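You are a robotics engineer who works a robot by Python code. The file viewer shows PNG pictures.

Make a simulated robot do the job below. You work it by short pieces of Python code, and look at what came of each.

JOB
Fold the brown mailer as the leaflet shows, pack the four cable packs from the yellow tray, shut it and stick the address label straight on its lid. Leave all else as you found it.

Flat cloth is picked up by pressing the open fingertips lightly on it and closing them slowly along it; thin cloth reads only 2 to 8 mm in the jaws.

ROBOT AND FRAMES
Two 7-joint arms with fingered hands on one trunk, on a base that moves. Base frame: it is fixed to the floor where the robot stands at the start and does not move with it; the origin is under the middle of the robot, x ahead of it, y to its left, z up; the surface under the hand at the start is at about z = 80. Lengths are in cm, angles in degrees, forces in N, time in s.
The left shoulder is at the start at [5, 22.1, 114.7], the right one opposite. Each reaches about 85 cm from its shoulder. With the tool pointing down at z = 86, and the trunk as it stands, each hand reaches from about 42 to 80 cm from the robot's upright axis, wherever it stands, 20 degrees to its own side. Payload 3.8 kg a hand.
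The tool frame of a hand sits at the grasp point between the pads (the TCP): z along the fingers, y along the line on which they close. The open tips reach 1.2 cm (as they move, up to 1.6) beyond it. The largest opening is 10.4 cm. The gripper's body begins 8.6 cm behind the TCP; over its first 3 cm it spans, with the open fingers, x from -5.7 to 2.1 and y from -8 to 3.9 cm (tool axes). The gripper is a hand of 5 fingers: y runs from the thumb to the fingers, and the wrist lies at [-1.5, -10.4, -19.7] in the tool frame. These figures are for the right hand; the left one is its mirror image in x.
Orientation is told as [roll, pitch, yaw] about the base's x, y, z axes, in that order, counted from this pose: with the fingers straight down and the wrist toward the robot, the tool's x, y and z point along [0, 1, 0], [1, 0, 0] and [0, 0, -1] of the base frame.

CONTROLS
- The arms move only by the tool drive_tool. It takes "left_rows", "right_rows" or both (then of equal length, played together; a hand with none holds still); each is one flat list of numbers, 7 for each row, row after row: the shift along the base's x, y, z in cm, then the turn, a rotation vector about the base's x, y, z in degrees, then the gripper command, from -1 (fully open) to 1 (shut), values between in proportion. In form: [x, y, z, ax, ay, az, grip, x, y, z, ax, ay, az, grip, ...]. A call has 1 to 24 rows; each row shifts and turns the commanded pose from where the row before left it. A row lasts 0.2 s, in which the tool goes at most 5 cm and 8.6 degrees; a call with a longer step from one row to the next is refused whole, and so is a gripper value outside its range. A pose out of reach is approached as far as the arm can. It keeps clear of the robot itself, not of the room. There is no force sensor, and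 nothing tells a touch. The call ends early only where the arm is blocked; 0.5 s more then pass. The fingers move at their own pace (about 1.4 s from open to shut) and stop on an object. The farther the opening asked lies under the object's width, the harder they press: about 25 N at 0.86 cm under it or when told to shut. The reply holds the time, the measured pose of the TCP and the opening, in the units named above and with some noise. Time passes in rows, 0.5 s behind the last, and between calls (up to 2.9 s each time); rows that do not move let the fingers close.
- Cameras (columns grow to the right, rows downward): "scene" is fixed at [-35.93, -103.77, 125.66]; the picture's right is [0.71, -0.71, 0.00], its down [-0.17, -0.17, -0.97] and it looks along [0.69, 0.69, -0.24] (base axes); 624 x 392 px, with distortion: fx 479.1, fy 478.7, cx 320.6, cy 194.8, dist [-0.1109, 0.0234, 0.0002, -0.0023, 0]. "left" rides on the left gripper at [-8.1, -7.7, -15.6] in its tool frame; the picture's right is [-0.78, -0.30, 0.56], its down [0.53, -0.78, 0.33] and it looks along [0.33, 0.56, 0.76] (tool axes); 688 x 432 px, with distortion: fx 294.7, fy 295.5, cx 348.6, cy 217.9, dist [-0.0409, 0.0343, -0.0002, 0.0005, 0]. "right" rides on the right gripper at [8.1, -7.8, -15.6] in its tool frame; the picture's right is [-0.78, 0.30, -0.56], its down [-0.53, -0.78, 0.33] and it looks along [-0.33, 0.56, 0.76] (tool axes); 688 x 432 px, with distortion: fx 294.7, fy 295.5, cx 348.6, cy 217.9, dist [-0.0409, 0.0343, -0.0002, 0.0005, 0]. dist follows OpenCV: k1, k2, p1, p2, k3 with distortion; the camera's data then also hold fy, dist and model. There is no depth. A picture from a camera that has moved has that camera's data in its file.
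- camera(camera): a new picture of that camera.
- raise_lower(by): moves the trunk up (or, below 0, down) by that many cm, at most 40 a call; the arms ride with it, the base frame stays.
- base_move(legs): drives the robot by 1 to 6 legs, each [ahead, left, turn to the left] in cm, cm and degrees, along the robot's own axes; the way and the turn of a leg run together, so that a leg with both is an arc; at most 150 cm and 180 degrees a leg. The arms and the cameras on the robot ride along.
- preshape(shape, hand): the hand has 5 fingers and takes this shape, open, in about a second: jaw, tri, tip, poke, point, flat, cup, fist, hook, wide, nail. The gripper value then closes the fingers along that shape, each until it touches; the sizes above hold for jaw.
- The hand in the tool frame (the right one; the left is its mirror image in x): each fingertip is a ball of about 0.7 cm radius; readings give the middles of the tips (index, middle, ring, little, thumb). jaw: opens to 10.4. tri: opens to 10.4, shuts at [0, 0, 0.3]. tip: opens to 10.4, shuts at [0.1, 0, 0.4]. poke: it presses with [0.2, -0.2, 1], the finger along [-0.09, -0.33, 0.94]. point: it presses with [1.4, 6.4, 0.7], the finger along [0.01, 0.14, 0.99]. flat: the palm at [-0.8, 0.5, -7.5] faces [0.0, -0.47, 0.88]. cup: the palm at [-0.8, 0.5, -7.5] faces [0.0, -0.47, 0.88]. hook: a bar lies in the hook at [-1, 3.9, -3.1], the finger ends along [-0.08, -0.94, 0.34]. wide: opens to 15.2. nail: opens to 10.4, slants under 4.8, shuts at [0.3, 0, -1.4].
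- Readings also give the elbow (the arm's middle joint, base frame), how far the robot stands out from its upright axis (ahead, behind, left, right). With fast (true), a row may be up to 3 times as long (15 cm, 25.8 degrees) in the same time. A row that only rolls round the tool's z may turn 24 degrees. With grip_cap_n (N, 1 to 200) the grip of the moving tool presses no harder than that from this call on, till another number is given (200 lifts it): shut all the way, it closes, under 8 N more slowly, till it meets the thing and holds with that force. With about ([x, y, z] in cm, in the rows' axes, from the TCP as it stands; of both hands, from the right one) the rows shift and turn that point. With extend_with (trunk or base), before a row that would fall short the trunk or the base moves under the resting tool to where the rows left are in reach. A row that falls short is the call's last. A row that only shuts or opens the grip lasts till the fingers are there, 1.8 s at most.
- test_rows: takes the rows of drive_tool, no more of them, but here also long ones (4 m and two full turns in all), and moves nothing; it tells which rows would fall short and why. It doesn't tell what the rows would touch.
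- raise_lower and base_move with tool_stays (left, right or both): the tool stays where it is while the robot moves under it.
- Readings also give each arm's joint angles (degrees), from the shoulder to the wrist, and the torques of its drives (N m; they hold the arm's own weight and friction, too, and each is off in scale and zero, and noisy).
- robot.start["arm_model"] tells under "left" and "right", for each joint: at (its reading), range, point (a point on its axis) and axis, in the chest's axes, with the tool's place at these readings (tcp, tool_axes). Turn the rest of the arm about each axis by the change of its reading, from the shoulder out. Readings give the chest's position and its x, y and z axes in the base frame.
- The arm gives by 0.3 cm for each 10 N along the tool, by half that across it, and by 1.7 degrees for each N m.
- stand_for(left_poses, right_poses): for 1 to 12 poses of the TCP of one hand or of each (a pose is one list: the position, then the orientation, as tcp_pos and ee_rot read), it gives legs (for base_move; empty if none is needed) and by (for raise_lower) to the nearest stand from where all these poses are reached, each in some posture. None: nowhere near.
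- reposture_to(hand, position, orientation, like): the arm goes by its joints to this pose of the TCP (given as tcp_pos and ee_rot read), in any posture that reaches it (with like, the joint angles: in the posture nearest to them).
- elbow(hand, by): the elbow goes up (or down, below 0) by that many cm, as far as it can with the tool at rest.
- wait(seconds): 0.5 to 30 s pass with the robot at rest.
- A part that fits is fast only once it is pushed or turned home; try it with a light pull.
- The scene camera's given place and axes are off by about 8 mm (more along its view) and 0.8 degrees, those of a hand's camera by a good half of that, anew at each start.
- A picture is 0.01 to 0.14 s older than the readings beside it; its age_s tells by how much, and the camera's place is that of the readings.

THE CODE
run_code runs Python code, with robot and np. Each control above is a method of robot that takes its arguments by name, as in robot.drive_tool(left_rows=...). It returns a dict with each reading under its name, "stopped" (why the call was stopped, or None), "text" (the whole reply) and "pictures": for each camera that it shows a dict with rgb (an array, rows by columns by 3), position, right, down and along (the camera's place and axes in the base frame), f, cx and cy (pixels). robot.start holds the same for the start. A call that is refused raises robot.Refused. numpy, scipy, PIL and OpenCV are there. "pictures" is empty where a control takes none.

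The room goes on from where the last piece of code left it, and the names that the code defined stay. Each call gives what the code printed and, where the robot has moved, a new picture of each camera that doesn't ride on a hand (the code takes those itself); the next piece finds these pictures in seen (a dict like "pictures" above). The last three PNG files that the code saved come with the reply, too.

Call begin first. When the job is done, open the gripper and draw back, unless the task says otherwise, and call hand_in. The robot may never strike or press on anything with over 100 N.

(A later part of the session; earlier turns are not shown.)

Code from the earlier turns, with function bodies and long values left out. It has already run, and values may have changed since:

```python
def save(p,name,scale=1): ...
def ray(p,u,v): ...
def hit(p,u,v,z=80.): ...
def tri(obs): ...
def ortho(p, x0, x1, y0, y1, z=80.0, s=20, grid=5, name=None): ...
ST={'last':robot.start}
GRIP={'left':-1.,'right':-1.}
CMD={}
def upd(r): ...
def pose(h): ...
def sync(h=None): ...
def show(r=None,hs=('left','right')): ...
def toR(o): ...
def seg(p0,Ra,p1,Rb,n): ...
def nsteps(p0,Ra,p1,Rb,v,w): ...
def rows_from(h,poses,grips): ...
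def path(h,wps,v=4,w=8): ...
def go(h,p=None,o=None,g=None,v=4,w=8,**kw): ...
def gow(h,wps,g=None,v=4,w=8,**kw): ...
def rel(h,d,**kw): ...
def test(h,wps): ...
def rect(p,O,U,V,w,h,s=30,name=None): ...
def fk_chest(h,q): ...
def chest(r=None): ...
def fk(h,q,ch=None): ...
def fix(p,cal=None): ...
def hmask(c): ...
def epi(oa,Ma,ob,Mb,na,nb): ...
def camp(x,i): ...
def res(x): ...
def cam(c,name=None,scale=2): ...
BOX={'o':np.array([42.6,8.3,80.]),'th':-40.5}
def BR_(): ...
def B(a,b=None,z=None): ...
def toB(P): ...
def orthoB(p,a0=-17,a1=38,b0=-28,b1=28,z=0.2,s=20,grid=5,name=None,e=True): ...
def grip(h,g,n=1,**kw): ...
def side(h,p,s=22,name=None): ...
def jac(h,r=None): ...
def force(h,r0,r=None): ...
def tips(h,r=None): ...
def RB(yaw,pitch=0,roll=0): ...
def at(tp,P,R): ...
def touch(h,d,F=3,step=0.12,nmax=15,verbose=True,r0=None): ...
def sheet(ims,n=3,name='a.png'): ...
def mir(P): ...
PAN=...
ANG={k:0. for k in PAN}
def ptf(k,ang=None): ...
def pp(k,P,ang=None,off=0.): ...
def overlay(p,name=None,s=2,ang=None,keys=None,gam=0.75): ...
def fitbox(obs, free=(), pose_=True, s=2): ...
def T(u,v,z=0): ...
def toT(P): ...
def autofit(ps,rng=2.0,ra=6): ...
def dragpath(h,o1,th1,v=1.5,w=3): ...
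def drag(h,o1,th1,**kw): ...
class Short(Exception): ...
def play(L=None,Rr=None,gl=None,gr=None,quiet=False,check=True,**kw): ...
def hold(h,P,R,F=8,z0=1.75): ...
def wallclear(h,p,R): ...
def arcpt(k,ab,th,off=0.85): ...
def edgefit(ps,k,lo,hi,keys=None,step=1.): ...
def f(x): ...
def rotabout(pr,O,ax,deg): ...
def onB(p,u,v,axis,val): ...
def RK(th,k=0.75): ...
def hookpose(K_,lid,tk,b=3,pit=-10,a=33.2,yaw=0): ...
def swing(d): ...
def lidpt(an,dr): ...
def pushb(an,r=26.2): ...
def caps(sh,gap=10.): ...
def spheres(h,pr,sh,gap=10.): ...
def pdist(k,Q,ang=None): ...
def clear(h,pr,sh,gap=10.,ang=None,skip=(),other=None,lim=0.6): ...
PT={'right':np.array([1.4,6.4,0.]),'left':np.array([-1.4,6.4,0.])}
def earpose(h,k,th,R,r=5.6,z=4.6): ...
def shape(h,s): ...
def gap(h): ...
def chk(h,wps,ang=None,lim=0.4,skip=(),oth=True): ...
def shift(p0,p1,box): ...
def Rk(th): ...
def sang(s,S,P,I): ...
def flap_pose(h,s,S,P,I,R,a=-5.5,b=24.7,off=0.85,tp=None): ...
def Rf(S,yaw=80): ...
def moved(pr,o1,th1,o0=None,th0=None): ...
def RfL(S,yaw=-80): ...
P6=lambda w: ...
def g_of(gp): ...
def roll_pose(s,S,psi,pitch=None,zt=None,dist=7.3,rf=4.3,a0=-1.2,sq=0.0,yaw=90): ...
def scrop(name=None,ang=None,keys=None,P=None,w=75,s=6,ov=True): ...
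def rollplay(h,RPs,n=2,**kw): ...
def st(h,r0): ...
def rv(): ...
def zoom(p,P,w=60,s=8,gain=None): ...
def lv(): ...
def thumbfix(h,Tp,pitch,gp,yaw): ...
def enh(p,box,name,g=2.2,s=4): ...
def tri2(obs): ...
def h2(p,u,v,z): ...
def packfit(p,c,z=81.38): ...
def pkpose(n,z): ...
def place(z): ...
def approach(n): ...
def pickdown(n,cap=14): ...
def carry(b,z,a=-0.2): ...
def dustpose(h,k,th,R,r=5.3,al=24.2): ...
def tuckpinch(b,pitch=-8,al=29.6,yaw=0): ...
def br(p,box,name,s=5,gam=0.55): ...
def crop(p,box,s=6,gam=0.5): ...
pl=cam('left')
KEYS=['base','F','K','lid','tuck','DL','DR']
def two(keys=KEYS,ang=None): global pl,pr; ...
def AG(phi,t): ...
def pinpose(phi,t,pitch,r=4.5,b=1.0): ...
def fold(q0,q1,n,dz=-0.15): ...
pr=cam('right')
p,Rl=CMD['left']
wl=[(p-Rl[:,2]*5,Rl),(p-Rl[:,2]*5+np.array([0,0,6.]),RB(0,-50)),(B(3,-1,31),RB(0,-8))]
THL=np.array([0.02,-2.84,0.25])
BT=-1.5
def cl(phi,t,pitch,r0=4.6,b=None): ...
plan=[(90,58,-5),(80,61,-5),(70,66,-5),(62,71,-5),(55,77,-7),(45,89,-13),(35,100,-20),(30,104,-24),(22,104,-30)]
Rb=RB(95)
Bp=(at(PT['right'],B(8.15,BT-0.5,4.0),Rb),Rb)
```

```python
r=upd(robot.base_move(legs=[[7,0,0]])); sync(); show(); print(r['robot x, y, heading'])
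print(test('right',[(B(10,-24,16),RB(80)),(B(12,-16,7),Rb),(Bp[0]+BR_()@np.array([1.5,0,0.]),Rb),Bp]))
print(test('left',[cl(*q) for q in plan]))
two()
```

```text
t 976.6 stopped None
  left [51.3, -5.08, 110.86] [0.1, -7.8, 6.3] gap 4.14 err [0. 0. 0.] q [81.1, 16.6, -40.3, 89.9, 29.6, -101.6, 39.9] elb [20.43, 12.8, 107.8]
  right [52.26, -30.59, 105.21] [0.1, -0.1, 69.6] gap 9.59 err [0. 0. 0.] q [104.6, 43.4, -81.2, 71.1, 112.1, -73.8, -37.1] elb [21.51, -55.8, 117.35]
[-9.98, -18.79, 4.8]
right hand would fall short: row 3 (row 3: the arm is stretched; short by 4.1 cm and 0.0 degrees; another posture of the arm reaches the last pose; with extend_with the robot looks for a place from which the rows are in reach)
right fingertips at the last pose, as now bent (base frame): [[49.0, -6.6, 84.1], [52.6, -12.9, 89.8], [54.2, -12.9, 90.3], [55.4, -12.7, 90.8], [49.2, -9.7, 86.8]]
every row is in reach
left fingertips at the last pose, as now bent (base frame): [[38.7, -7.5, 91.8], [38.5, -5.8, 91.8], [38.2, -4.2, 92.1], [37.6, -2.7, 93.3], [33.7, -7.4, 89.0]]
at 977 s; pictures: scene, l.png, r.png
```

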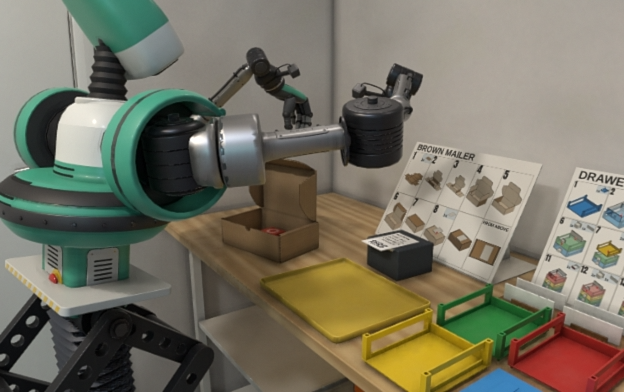

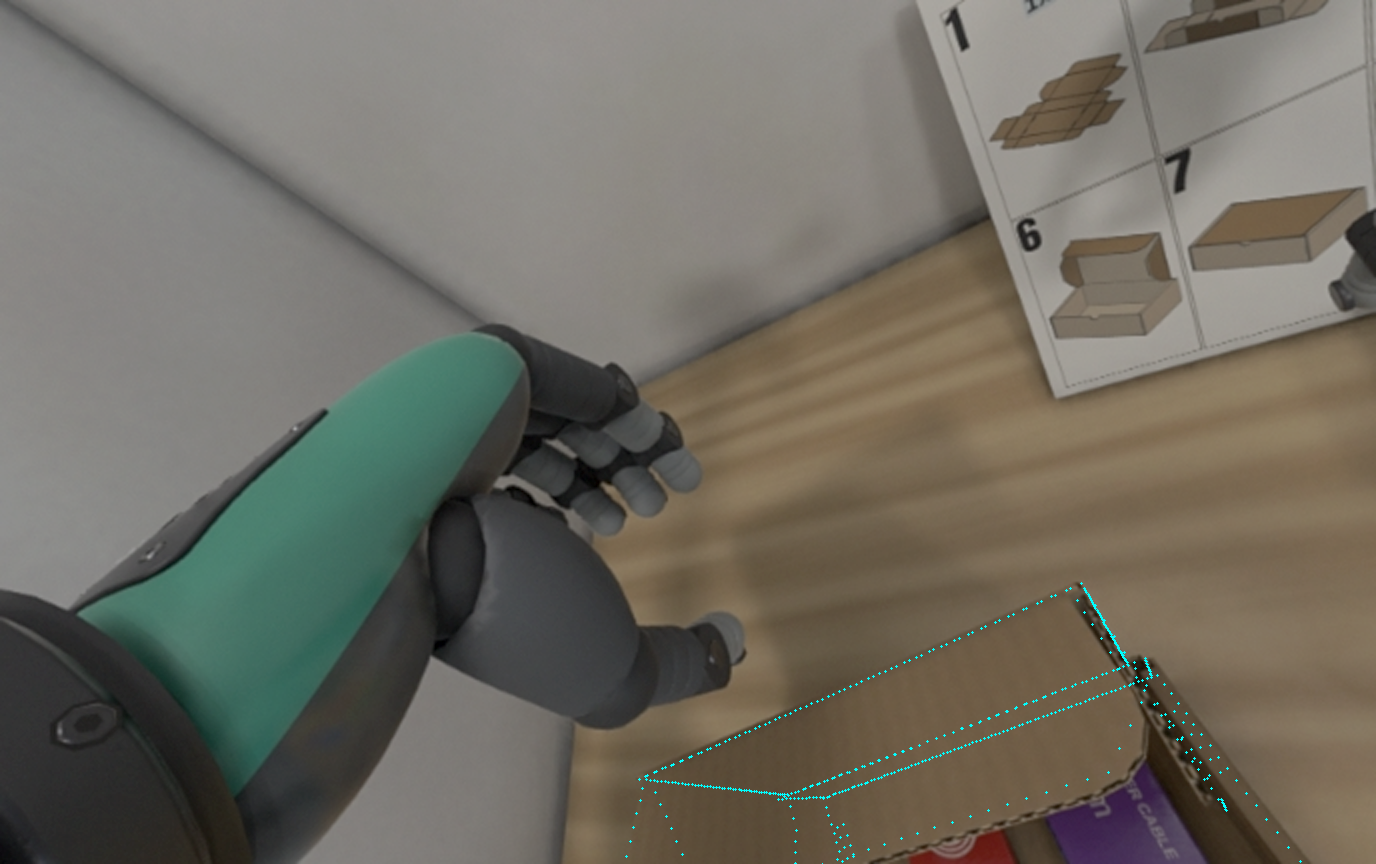

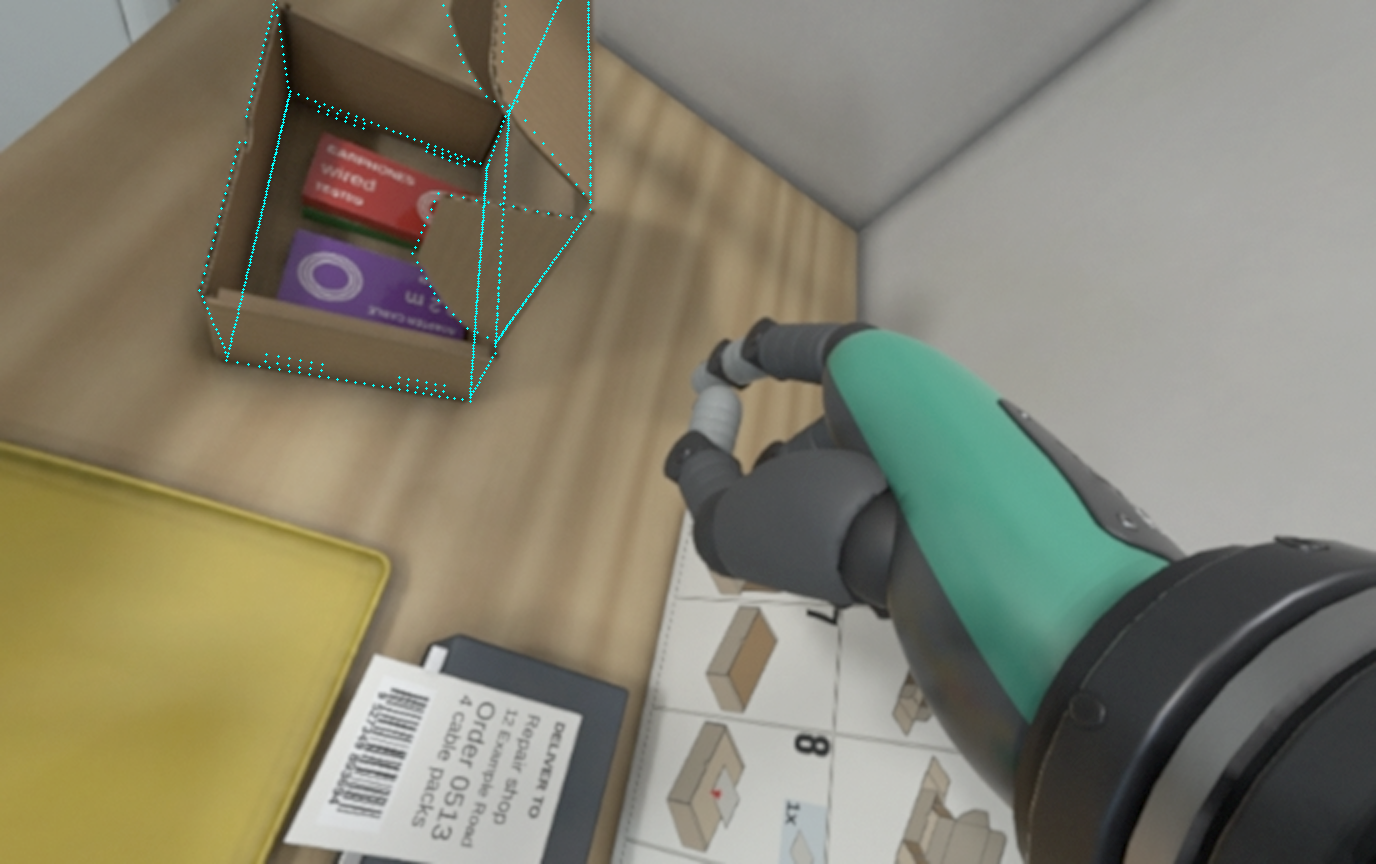

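```python
def ftest(h,wps,v=4,w=8):
    ps=path(h,wps,v,w); 
    if len(ps)>24: ps=[ps[int(round(i))] for i in np.linspace(0,len(ps)-1,24)]
    return robot.test_rows(**{h+'_rows':sum(rows_from(h,ps,[GRIP[h]]*len(ps)),[])})['text'].split('\n')[0]
for yaw,pit,roll in [(95,0,0),(90,0,0),(90,10,0),(95,10,0),(90,-10,0)]:
    Rb=RB(yaw,pit,roll); Bp=(at(PT['right'],B(8.15,-2,4.0),Rb),Rb)
    print(yaw,pit,ftest('right',[(B(11,-20,14),RB(85,pit)),(Bp[0]+BR_()@np.array([1.2,-4,2.]),Rb),(Bp[0]+BR_()@np.array([1.2,0,0.]),Rb),Bp]), clear('right',Bp,'point',0,AG(55,77),lim=0.8))
```

```text
95 0 right hand would fall short: row 9 (row 9: the arm is stretched; short by 0.9 cm and 0.0 degrees; another posture of the arm reaches the last pose; with extend_with the robot looks for a place from which the rows are in reach) {'idx/K': 0.2, 'thumb/K': 0.0, 'idx/lid': 0.6, 'thumb/lid': 0.3}
90 0 every row is in reach {'idx/K': 0.2, 'thumb/K': -0.3, 'idx/lid': 0.5, 'thumb/lid': -0.1, 'thumb/DR': 0.8}
90 10 every row is in reach {'idx/K': 0.2, 'thumb/K': -0.3, 'idx/lid': 0.5, 'thumb/lid': -0.2}
95 10 right hand would fall short: row 9 (row 9: the arm is stretched; short by 1.1 cm and 0.0 degrees; another posture of the arm reaches the last pose; with extend_with the robot looks for a place from which the rows are in reach) {'idx/K': 0.2, 'thumb/K': 0.0, 'idx/lid': 0.5, 'thumb/lid': 0.1}
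90 -10 every row is in reach {'idx/K': 0.2, 'thumb/K': -0.3, 'idx/lid': 0.5, 'thumb/lid': -0.2, 'thumb/eKR': 0.3, 'thumb/SR': 0.3, 'thumb/PR': 0.1, 'thumb/IR': 0.1, 'thumb/DR': -0.1}
at 977 s; pictures: scene
```

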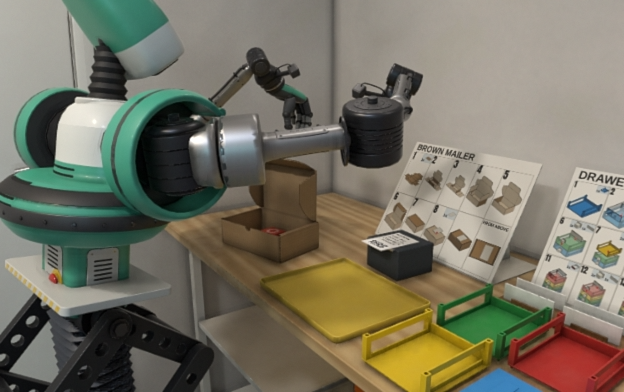

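```python
r=upd(robot.base_move(legs=[[0,0,12]],tool_stays='both')); sync(); show(); print(r['robot x, y, heading'])
for yaw,pit,roll in [(95,0,0),(98,0,0),(95,10,0)]:
    Rb=RB(yaw,pit,roll); Bp=(at(PT['right'],B(8.15,-1.5,3.0),Rb),Rb)
    print(yaw,pit,ftest('right',[(B(11,-20,14),RB(85,pit)),(Bp[0]+BR_()@np.array([1.2,-4,2.]),Rb),(Bp[0]+BR_()@np.array([1.2,0,0.]),Rb),Bp]), clear('right',Bp,'point',0,AG(55,77),lim=0.8))
print(ftest('left',[cl(*q) for q in plan]))
```

```text
t 978.9 stopped None
  left [51.2, -4.89, 110.91] [-0.2, -7.6, 6.5] gap 4.14 err [0. 0. 0.] q [85.9, 0.9, -44.8, 75.6, 29.4, -94.1, 36.4] elb [16.59, 11.45, 109.95]
  right [52.26, -30.26, 105.18] [-0.2, -0.2, 69.9] gap 9.59 err [0. 0. 0.] q [103.7, 65.1, -79.6, 85.3, 110.5, -73.5, -32.4] elb [23.14, -57.86, 116.11]
[-10.06, -18.55, 17.2]
95 0 every row is in reach {'idx/K': 0.2, 'thumb/K': 0.0, 'idx/lid': 0.6, 'thumb/lid': 0.5}
98 0 every row is in reach {'idx/K': 0.2, 'thumb/K': 0.2, 'idx/lid': 0.6}
95 10 every row is in reach {'idx/K': 0.2, 'thumb/K': -0.0, 'idx/lid': 0.5, 'thumb/lid': 0.3}
every row is in reach
at 979 s; pictures: scene
```

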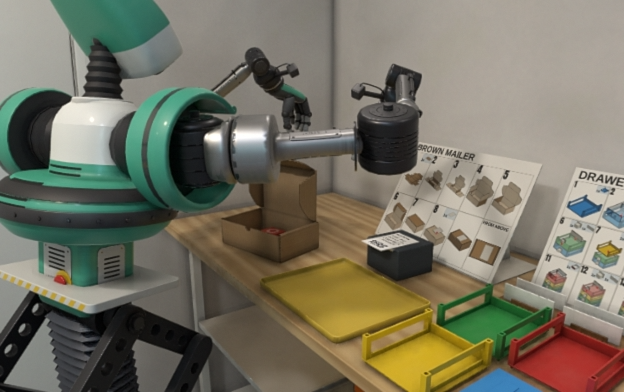

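```python
w=cl(91,58,-5)
gow('left',[(w[0]+np.array([0,0,4.]),w[1]),(w[0]+np.array([0,0,1.2]),w[1])],v=2.5)
rel('right',BR_()@np.array([-8,0,0.]),quiet=True)
two()
```

```text
t 980.2 stopped None
  left [47.49, -5.99, 106.05] [0.0, -5.1, 5.7] gap 4.14 err [-0.1   0.04  0.03] q [84.1, 9.4, -55.3, 87.2, 37.8, -93.4, 46.4] elb [14.85, 15.16, 108.82]
at 981 s; pictures: scene, l.png, r.png
```

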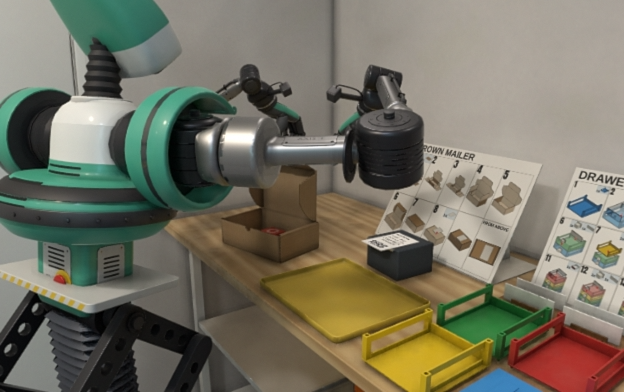

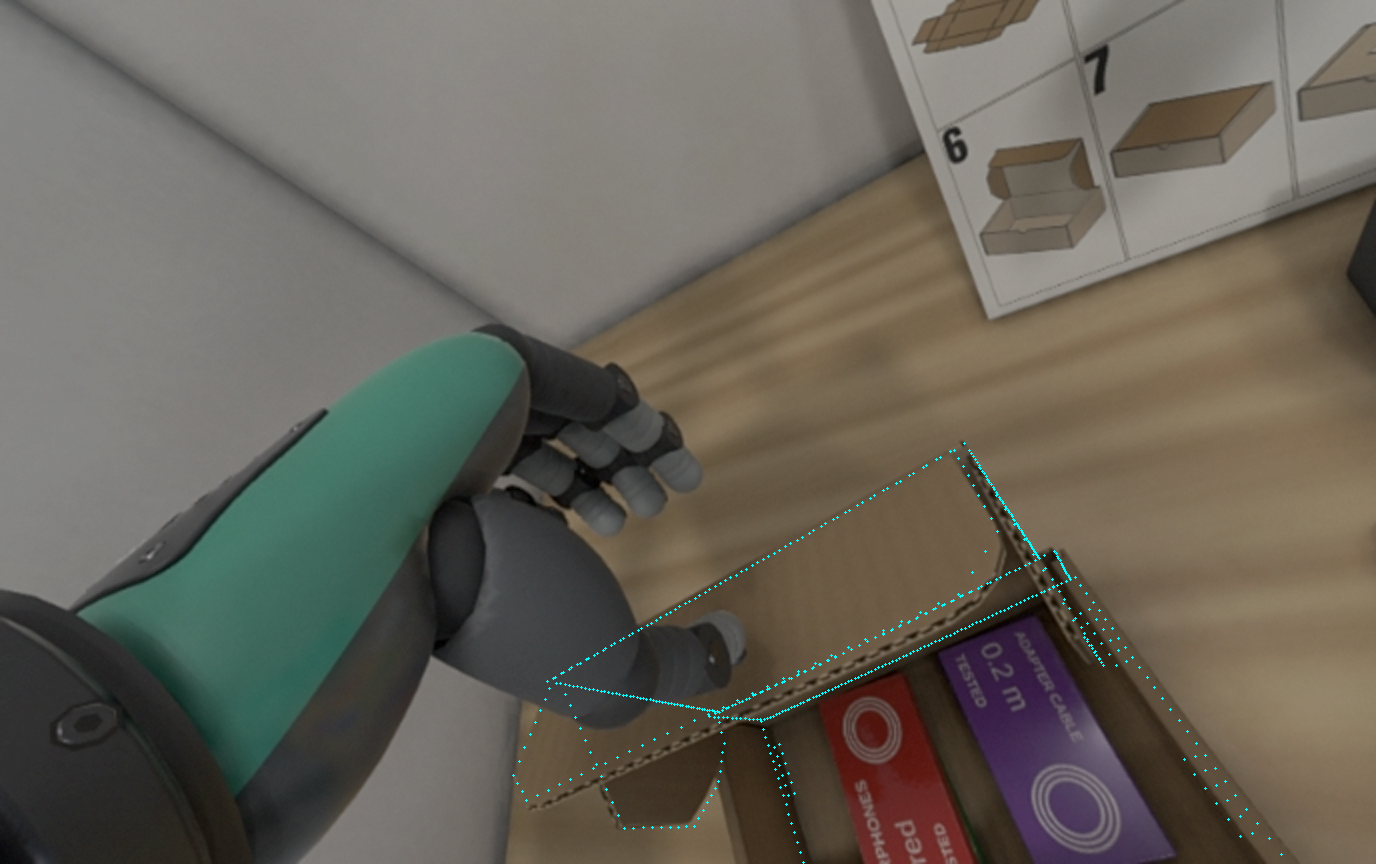

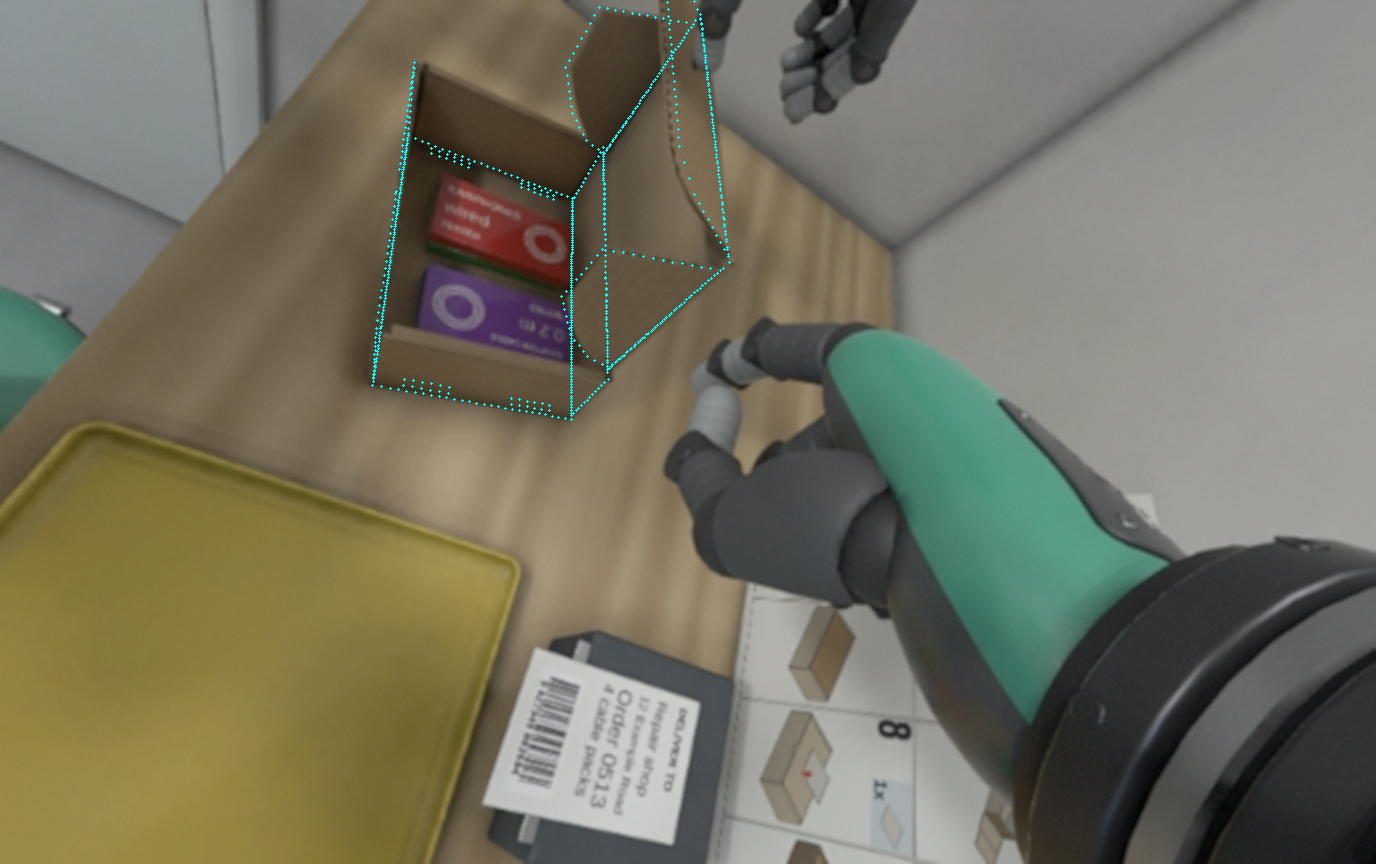

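```python
q=PAN['tuck']; PAN['tuck']=(q[0],q[1],q[2],[(28.1,-9.8),(33.2,-9.6),(34.8,-8),(34.8,8),(33.2,9.6),(28.1,9.8)])
rL0=ST['last']
def close(qs,step=3.0,off=(0,0,0)):
    ps=[]
    for q0,q1 in zip(qs[:-1],qs[1:]):
        q0=np.array(q0,float); q1=np.array(q1,float); n=max(1,int(np.ceil(np.abs(q1-q0).max()/step)))
        for i in range(1,n+1):
            w=cl(*(q0+(q1-q0)*i/n)); ps.append((w[0]+BR_()@np.array(off,float),w[1]))
    play(L=ps,quiet=True); st('left',rL0); ANG.update(AG(*qs[-1][:2]))
go('left',*cl(91,58,-5),v=0.6,quiet=True)
close([(91,58,-5),(88,67,-5),(80,70,-5),(70,74,-5),(62,78,-6)])
two()
```

```text
gap 4.14 idx [ 1.8  -1.85 19.61] mid [ 1.84 -0.17 19.63] th [-3.86 -1.23 19.17] F [-1.4  0.4  4.5]
at 986 s; pictures: scene, l.png, r.png
```

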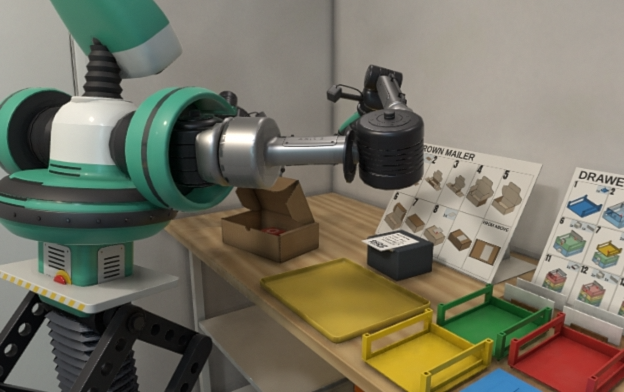

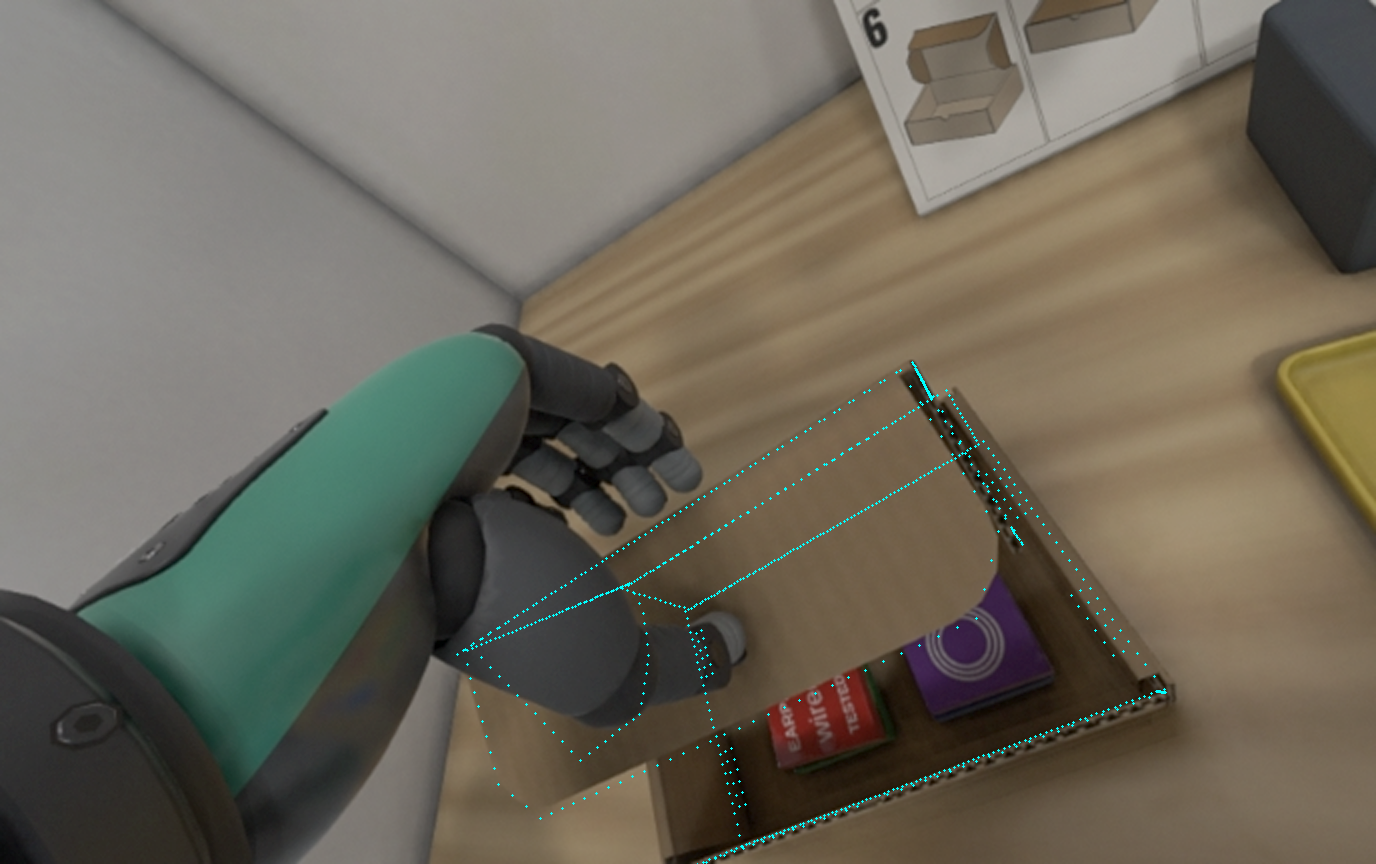

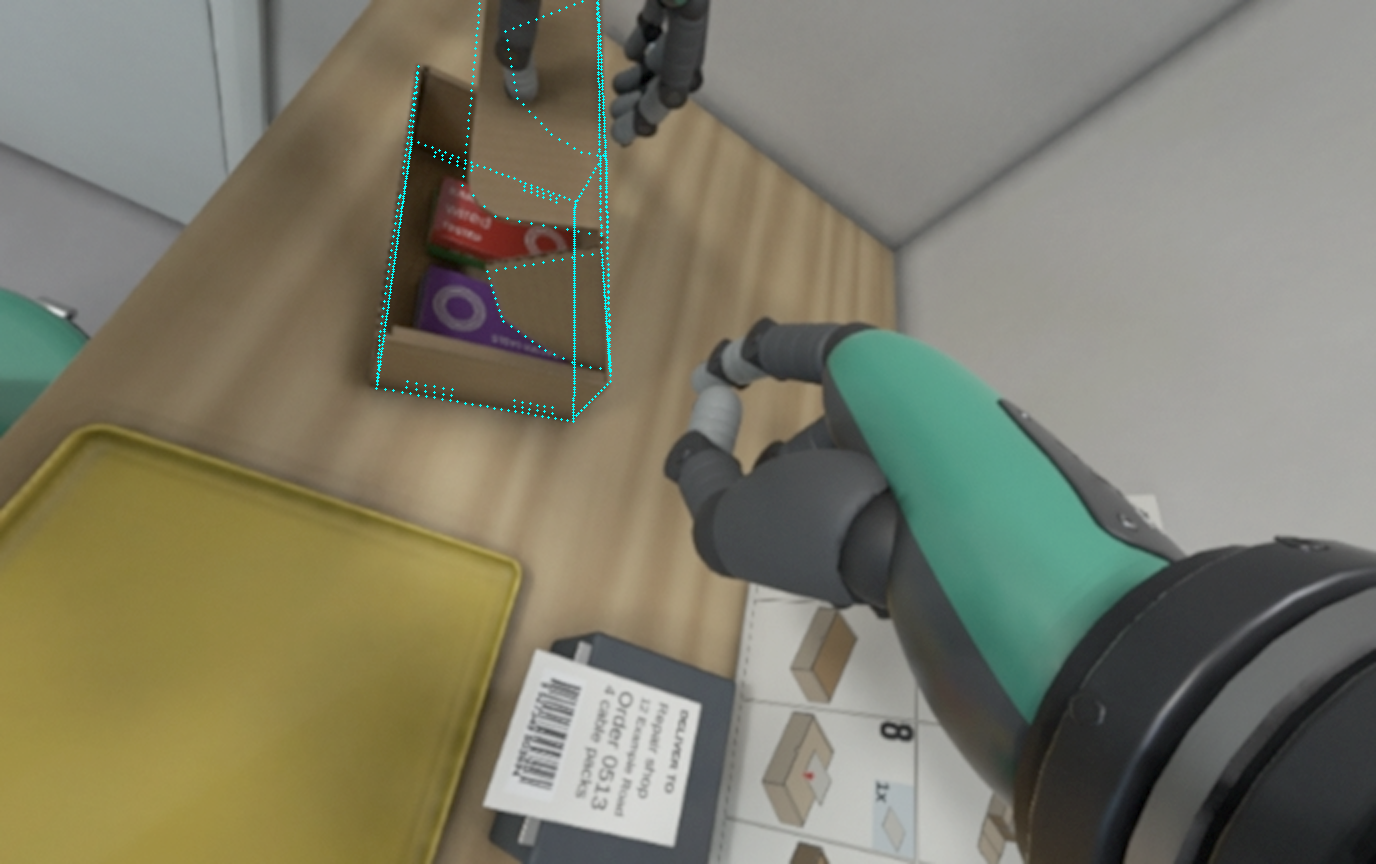

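```python
Rb=RB(97); Bp=(at(PT['right'],B(8.1,-1.2,3.2),Rb),Rb)
wps=[(B(10,-22,18),RB(80)),(B(12,-15,7),Rb),(Bp[0]+BR_()@np.array([1.3,0,0.]),Rb),(Bp[0]+BR_()@np.array([0.4,0,0.]),Rb)]
chk('right',wps,lim=1.0); print(ftest('right',wps))
gow('right',wps,v=3); rR0=ST['last']
for i in range(3):
    rel('right',BR_()@np.array([-0.17,0,0.]),quiet=True); st('right',rR0)
two()
```

```text
clear right {'idx/K': 0.5, 'thumb/K': 0.5, 'idx/lid': 0.9}
every row is in reach
t 988.9 stopped None
  right [52.12, -11.5, 83.27] [0.2, -0.2, 102.4] gap 9.59 err [-0.11 -0.05  0.07] q [84.2, 28.4, -84.0, 53.3, 115.6, -66.0, -70.3] elb [29.76, -40.83, 107.9]
gap 9.59 idx [ 8.21 -1.48  3.31] mid [11.34 -8.11  8.9 ] th [ 8.22 -4.53  5.94] F [-0.3 -0.3  0.6]
gap 9.59 idx [ 7.99 -1.42  3.45] mid [11.14 -8.04  9.04] th [ 8.   -4.47  6.09] F [-0.4  0.1 -0.3]
gap 9.59 idx [ 7.86 -1.44  3.33] mid [11.   -8.07  8.92] th [ 7.86 -4.5   5.96] F [-0.2 -0.3  0.4]
at 991 s; pictures: scene, l.png, r.png
```

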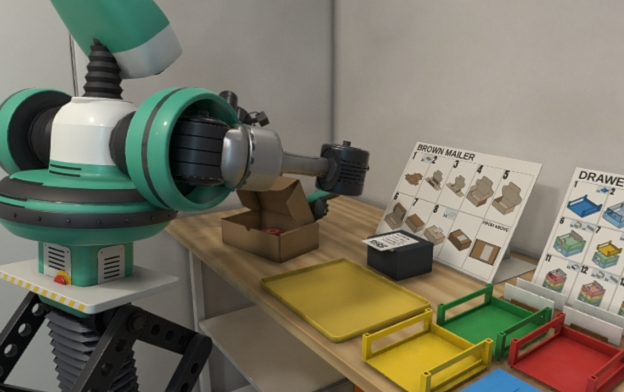

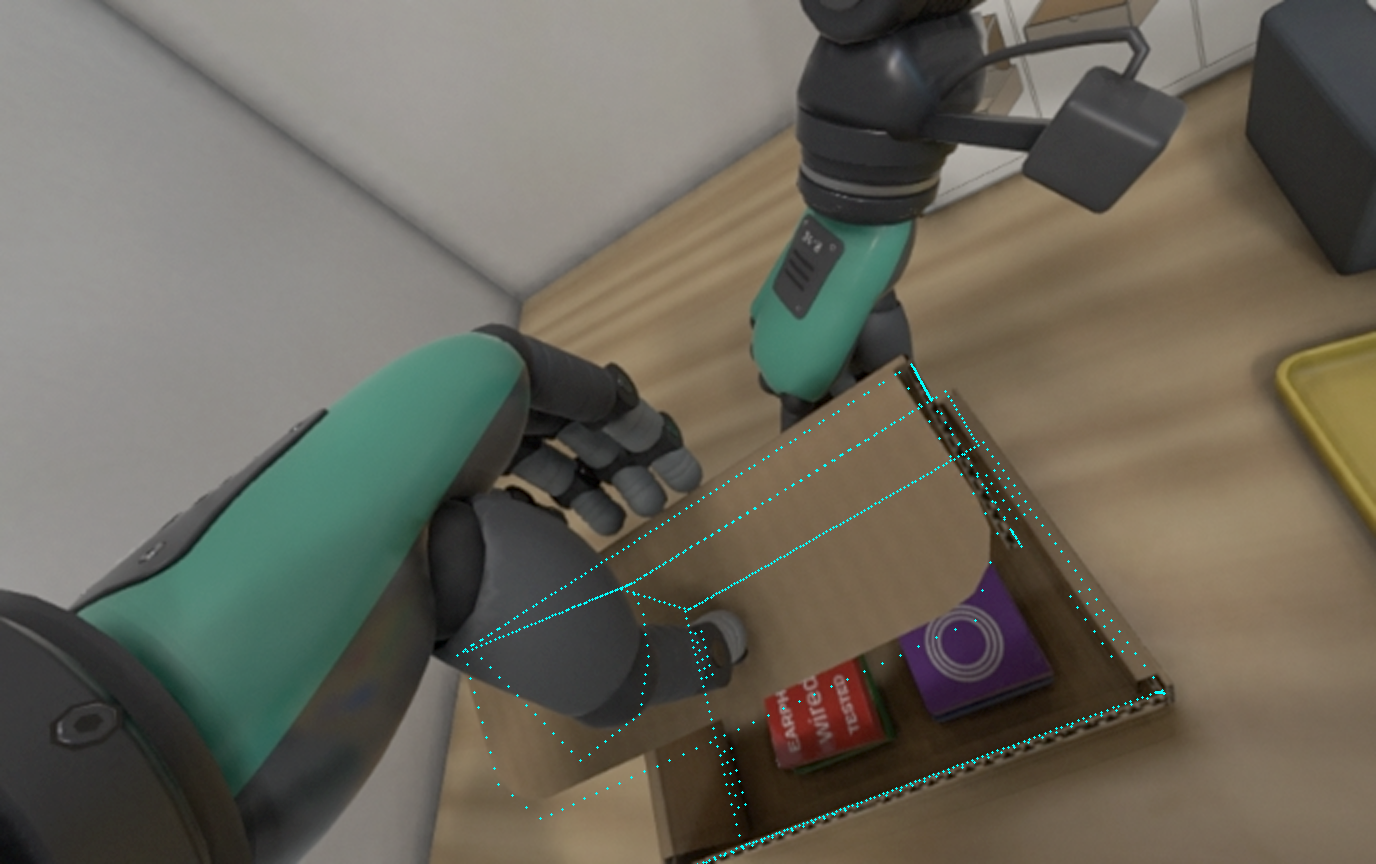

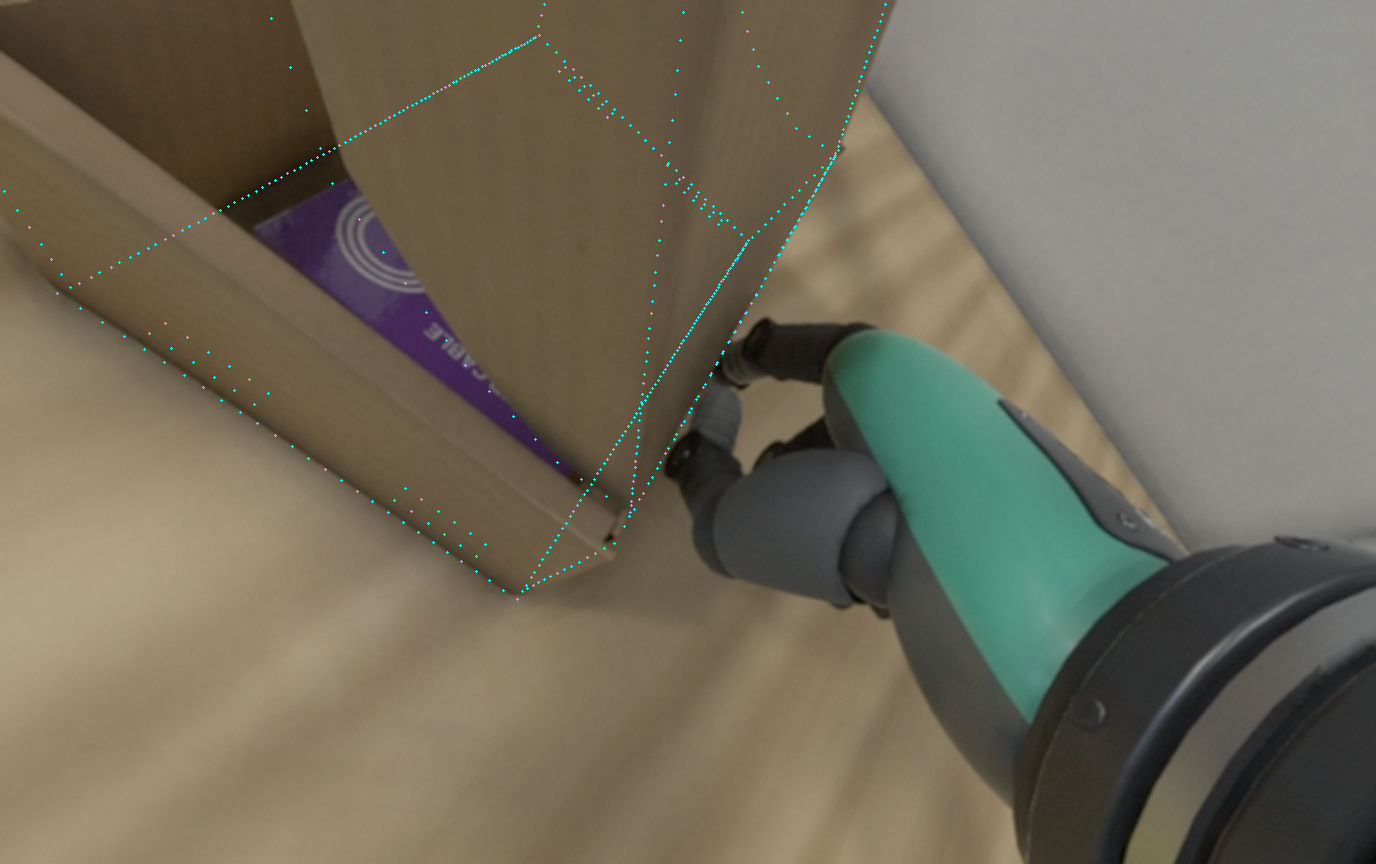

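```python
close([(62,78,-6),(55,82,-8),(45,91,-13),(37,100,-19)]); st('right',rR0)
two(); scrop('s.png',keys=KEYS,P=B(-2,0,9),w=60,s=8)
```

```text
gap 4.17 idx [-1.31 -2.11 14.45] mid [-1.27 -0.32 14.46] th [-6.84 -1.44 12.65] F [-3.1  1.3  6.1]
gap 9.59 idx [ 7.86 -1.44  3.34] mid [11.   -8.07  8.93] th [ 7.86 -4.49  5.98] F [ 0.8 -0.7  0.1]
at 993 s; pictures: scene, l.png, r.png, s.png
```

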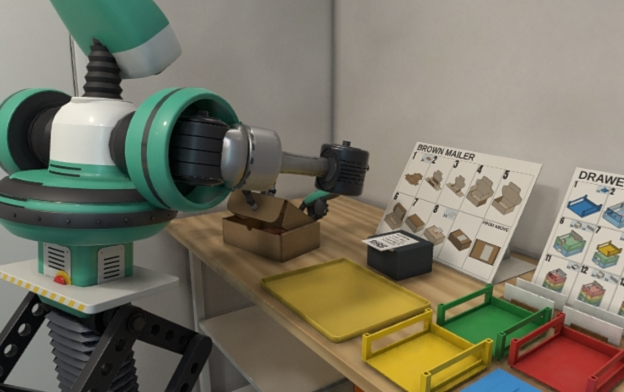

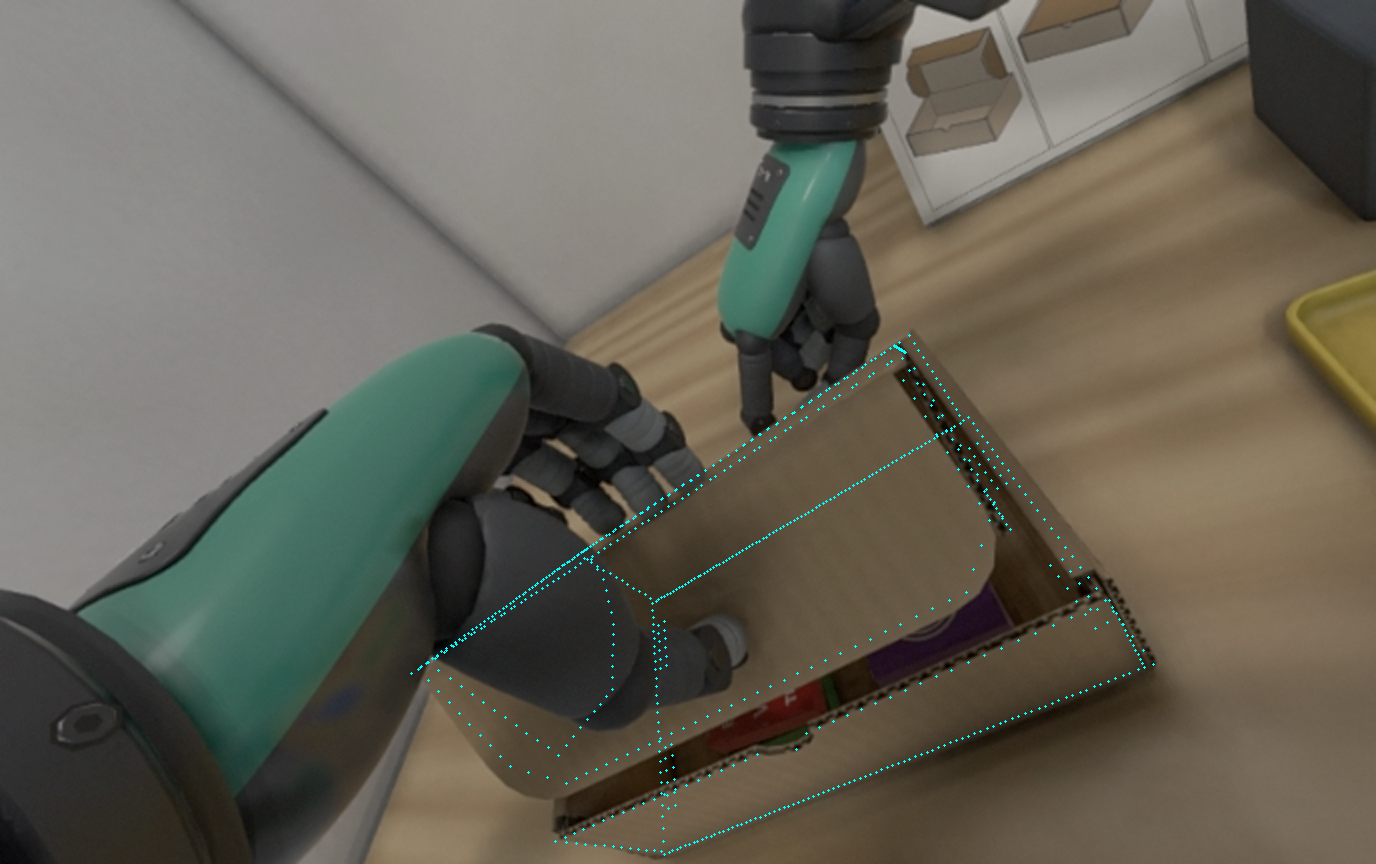

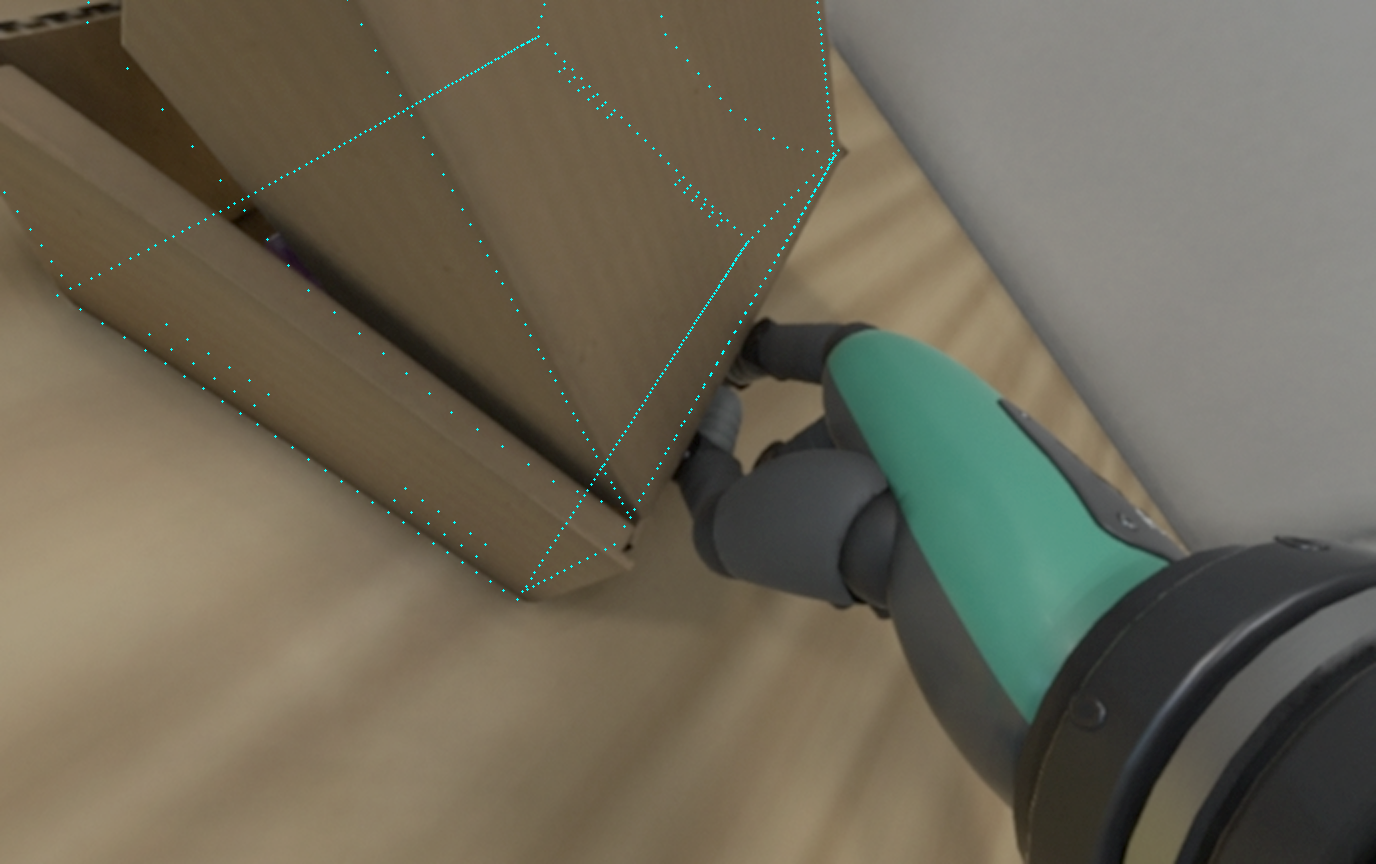

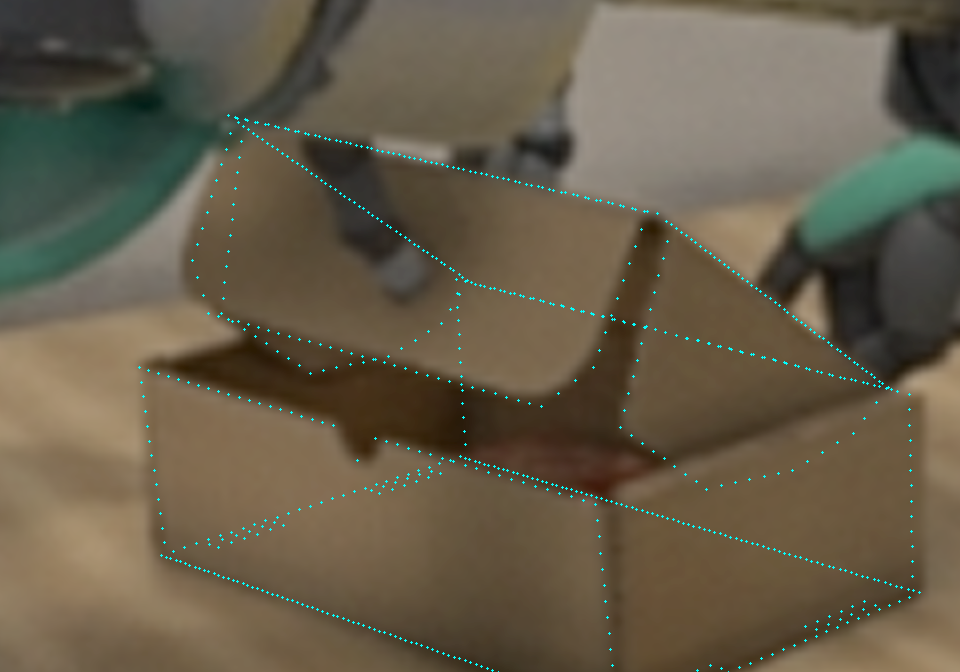

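```python
close([(37,100,-19),(36,102,-19.5)],off=(0.25,0,0))
close([(36,102,-19.5),(32,104,-22)],step=2,off=(0.45,0,0)); st('right',rR0)
BOX0=dict(BOX)
pl=cam('left'); save(pl,'l.png',2); ps=cam('scene'); scrop('s.png',keys=KEYS,P=B(-2,0,9),w=60,s=8,ov=False); pr=cam('right','r.png')
```

```text
gap 3.95 idx [-1.22 -2.23 14.33] mid [-1.16 -0.44 14.28] th [-6.48 -1.56 12.54] F [-4.9  0.1  7.2]
gap 4.04 idx [-1.22 -2.01 13.6 ] mid [-1.06 -0.32 13.6 ] th [-6.26 -1.41 11.61] F [-2.3 -0.9  5.1]
gap 9.61 idx [ 7.88 -1.43  3.3 ] mid [10.98 -8.05  8.93] th [ 7.89 -4.68  5.92] F [ 2.  -0.2  0. ]
at 995 s; pictures: scene, l.png, s.png, r.png
```

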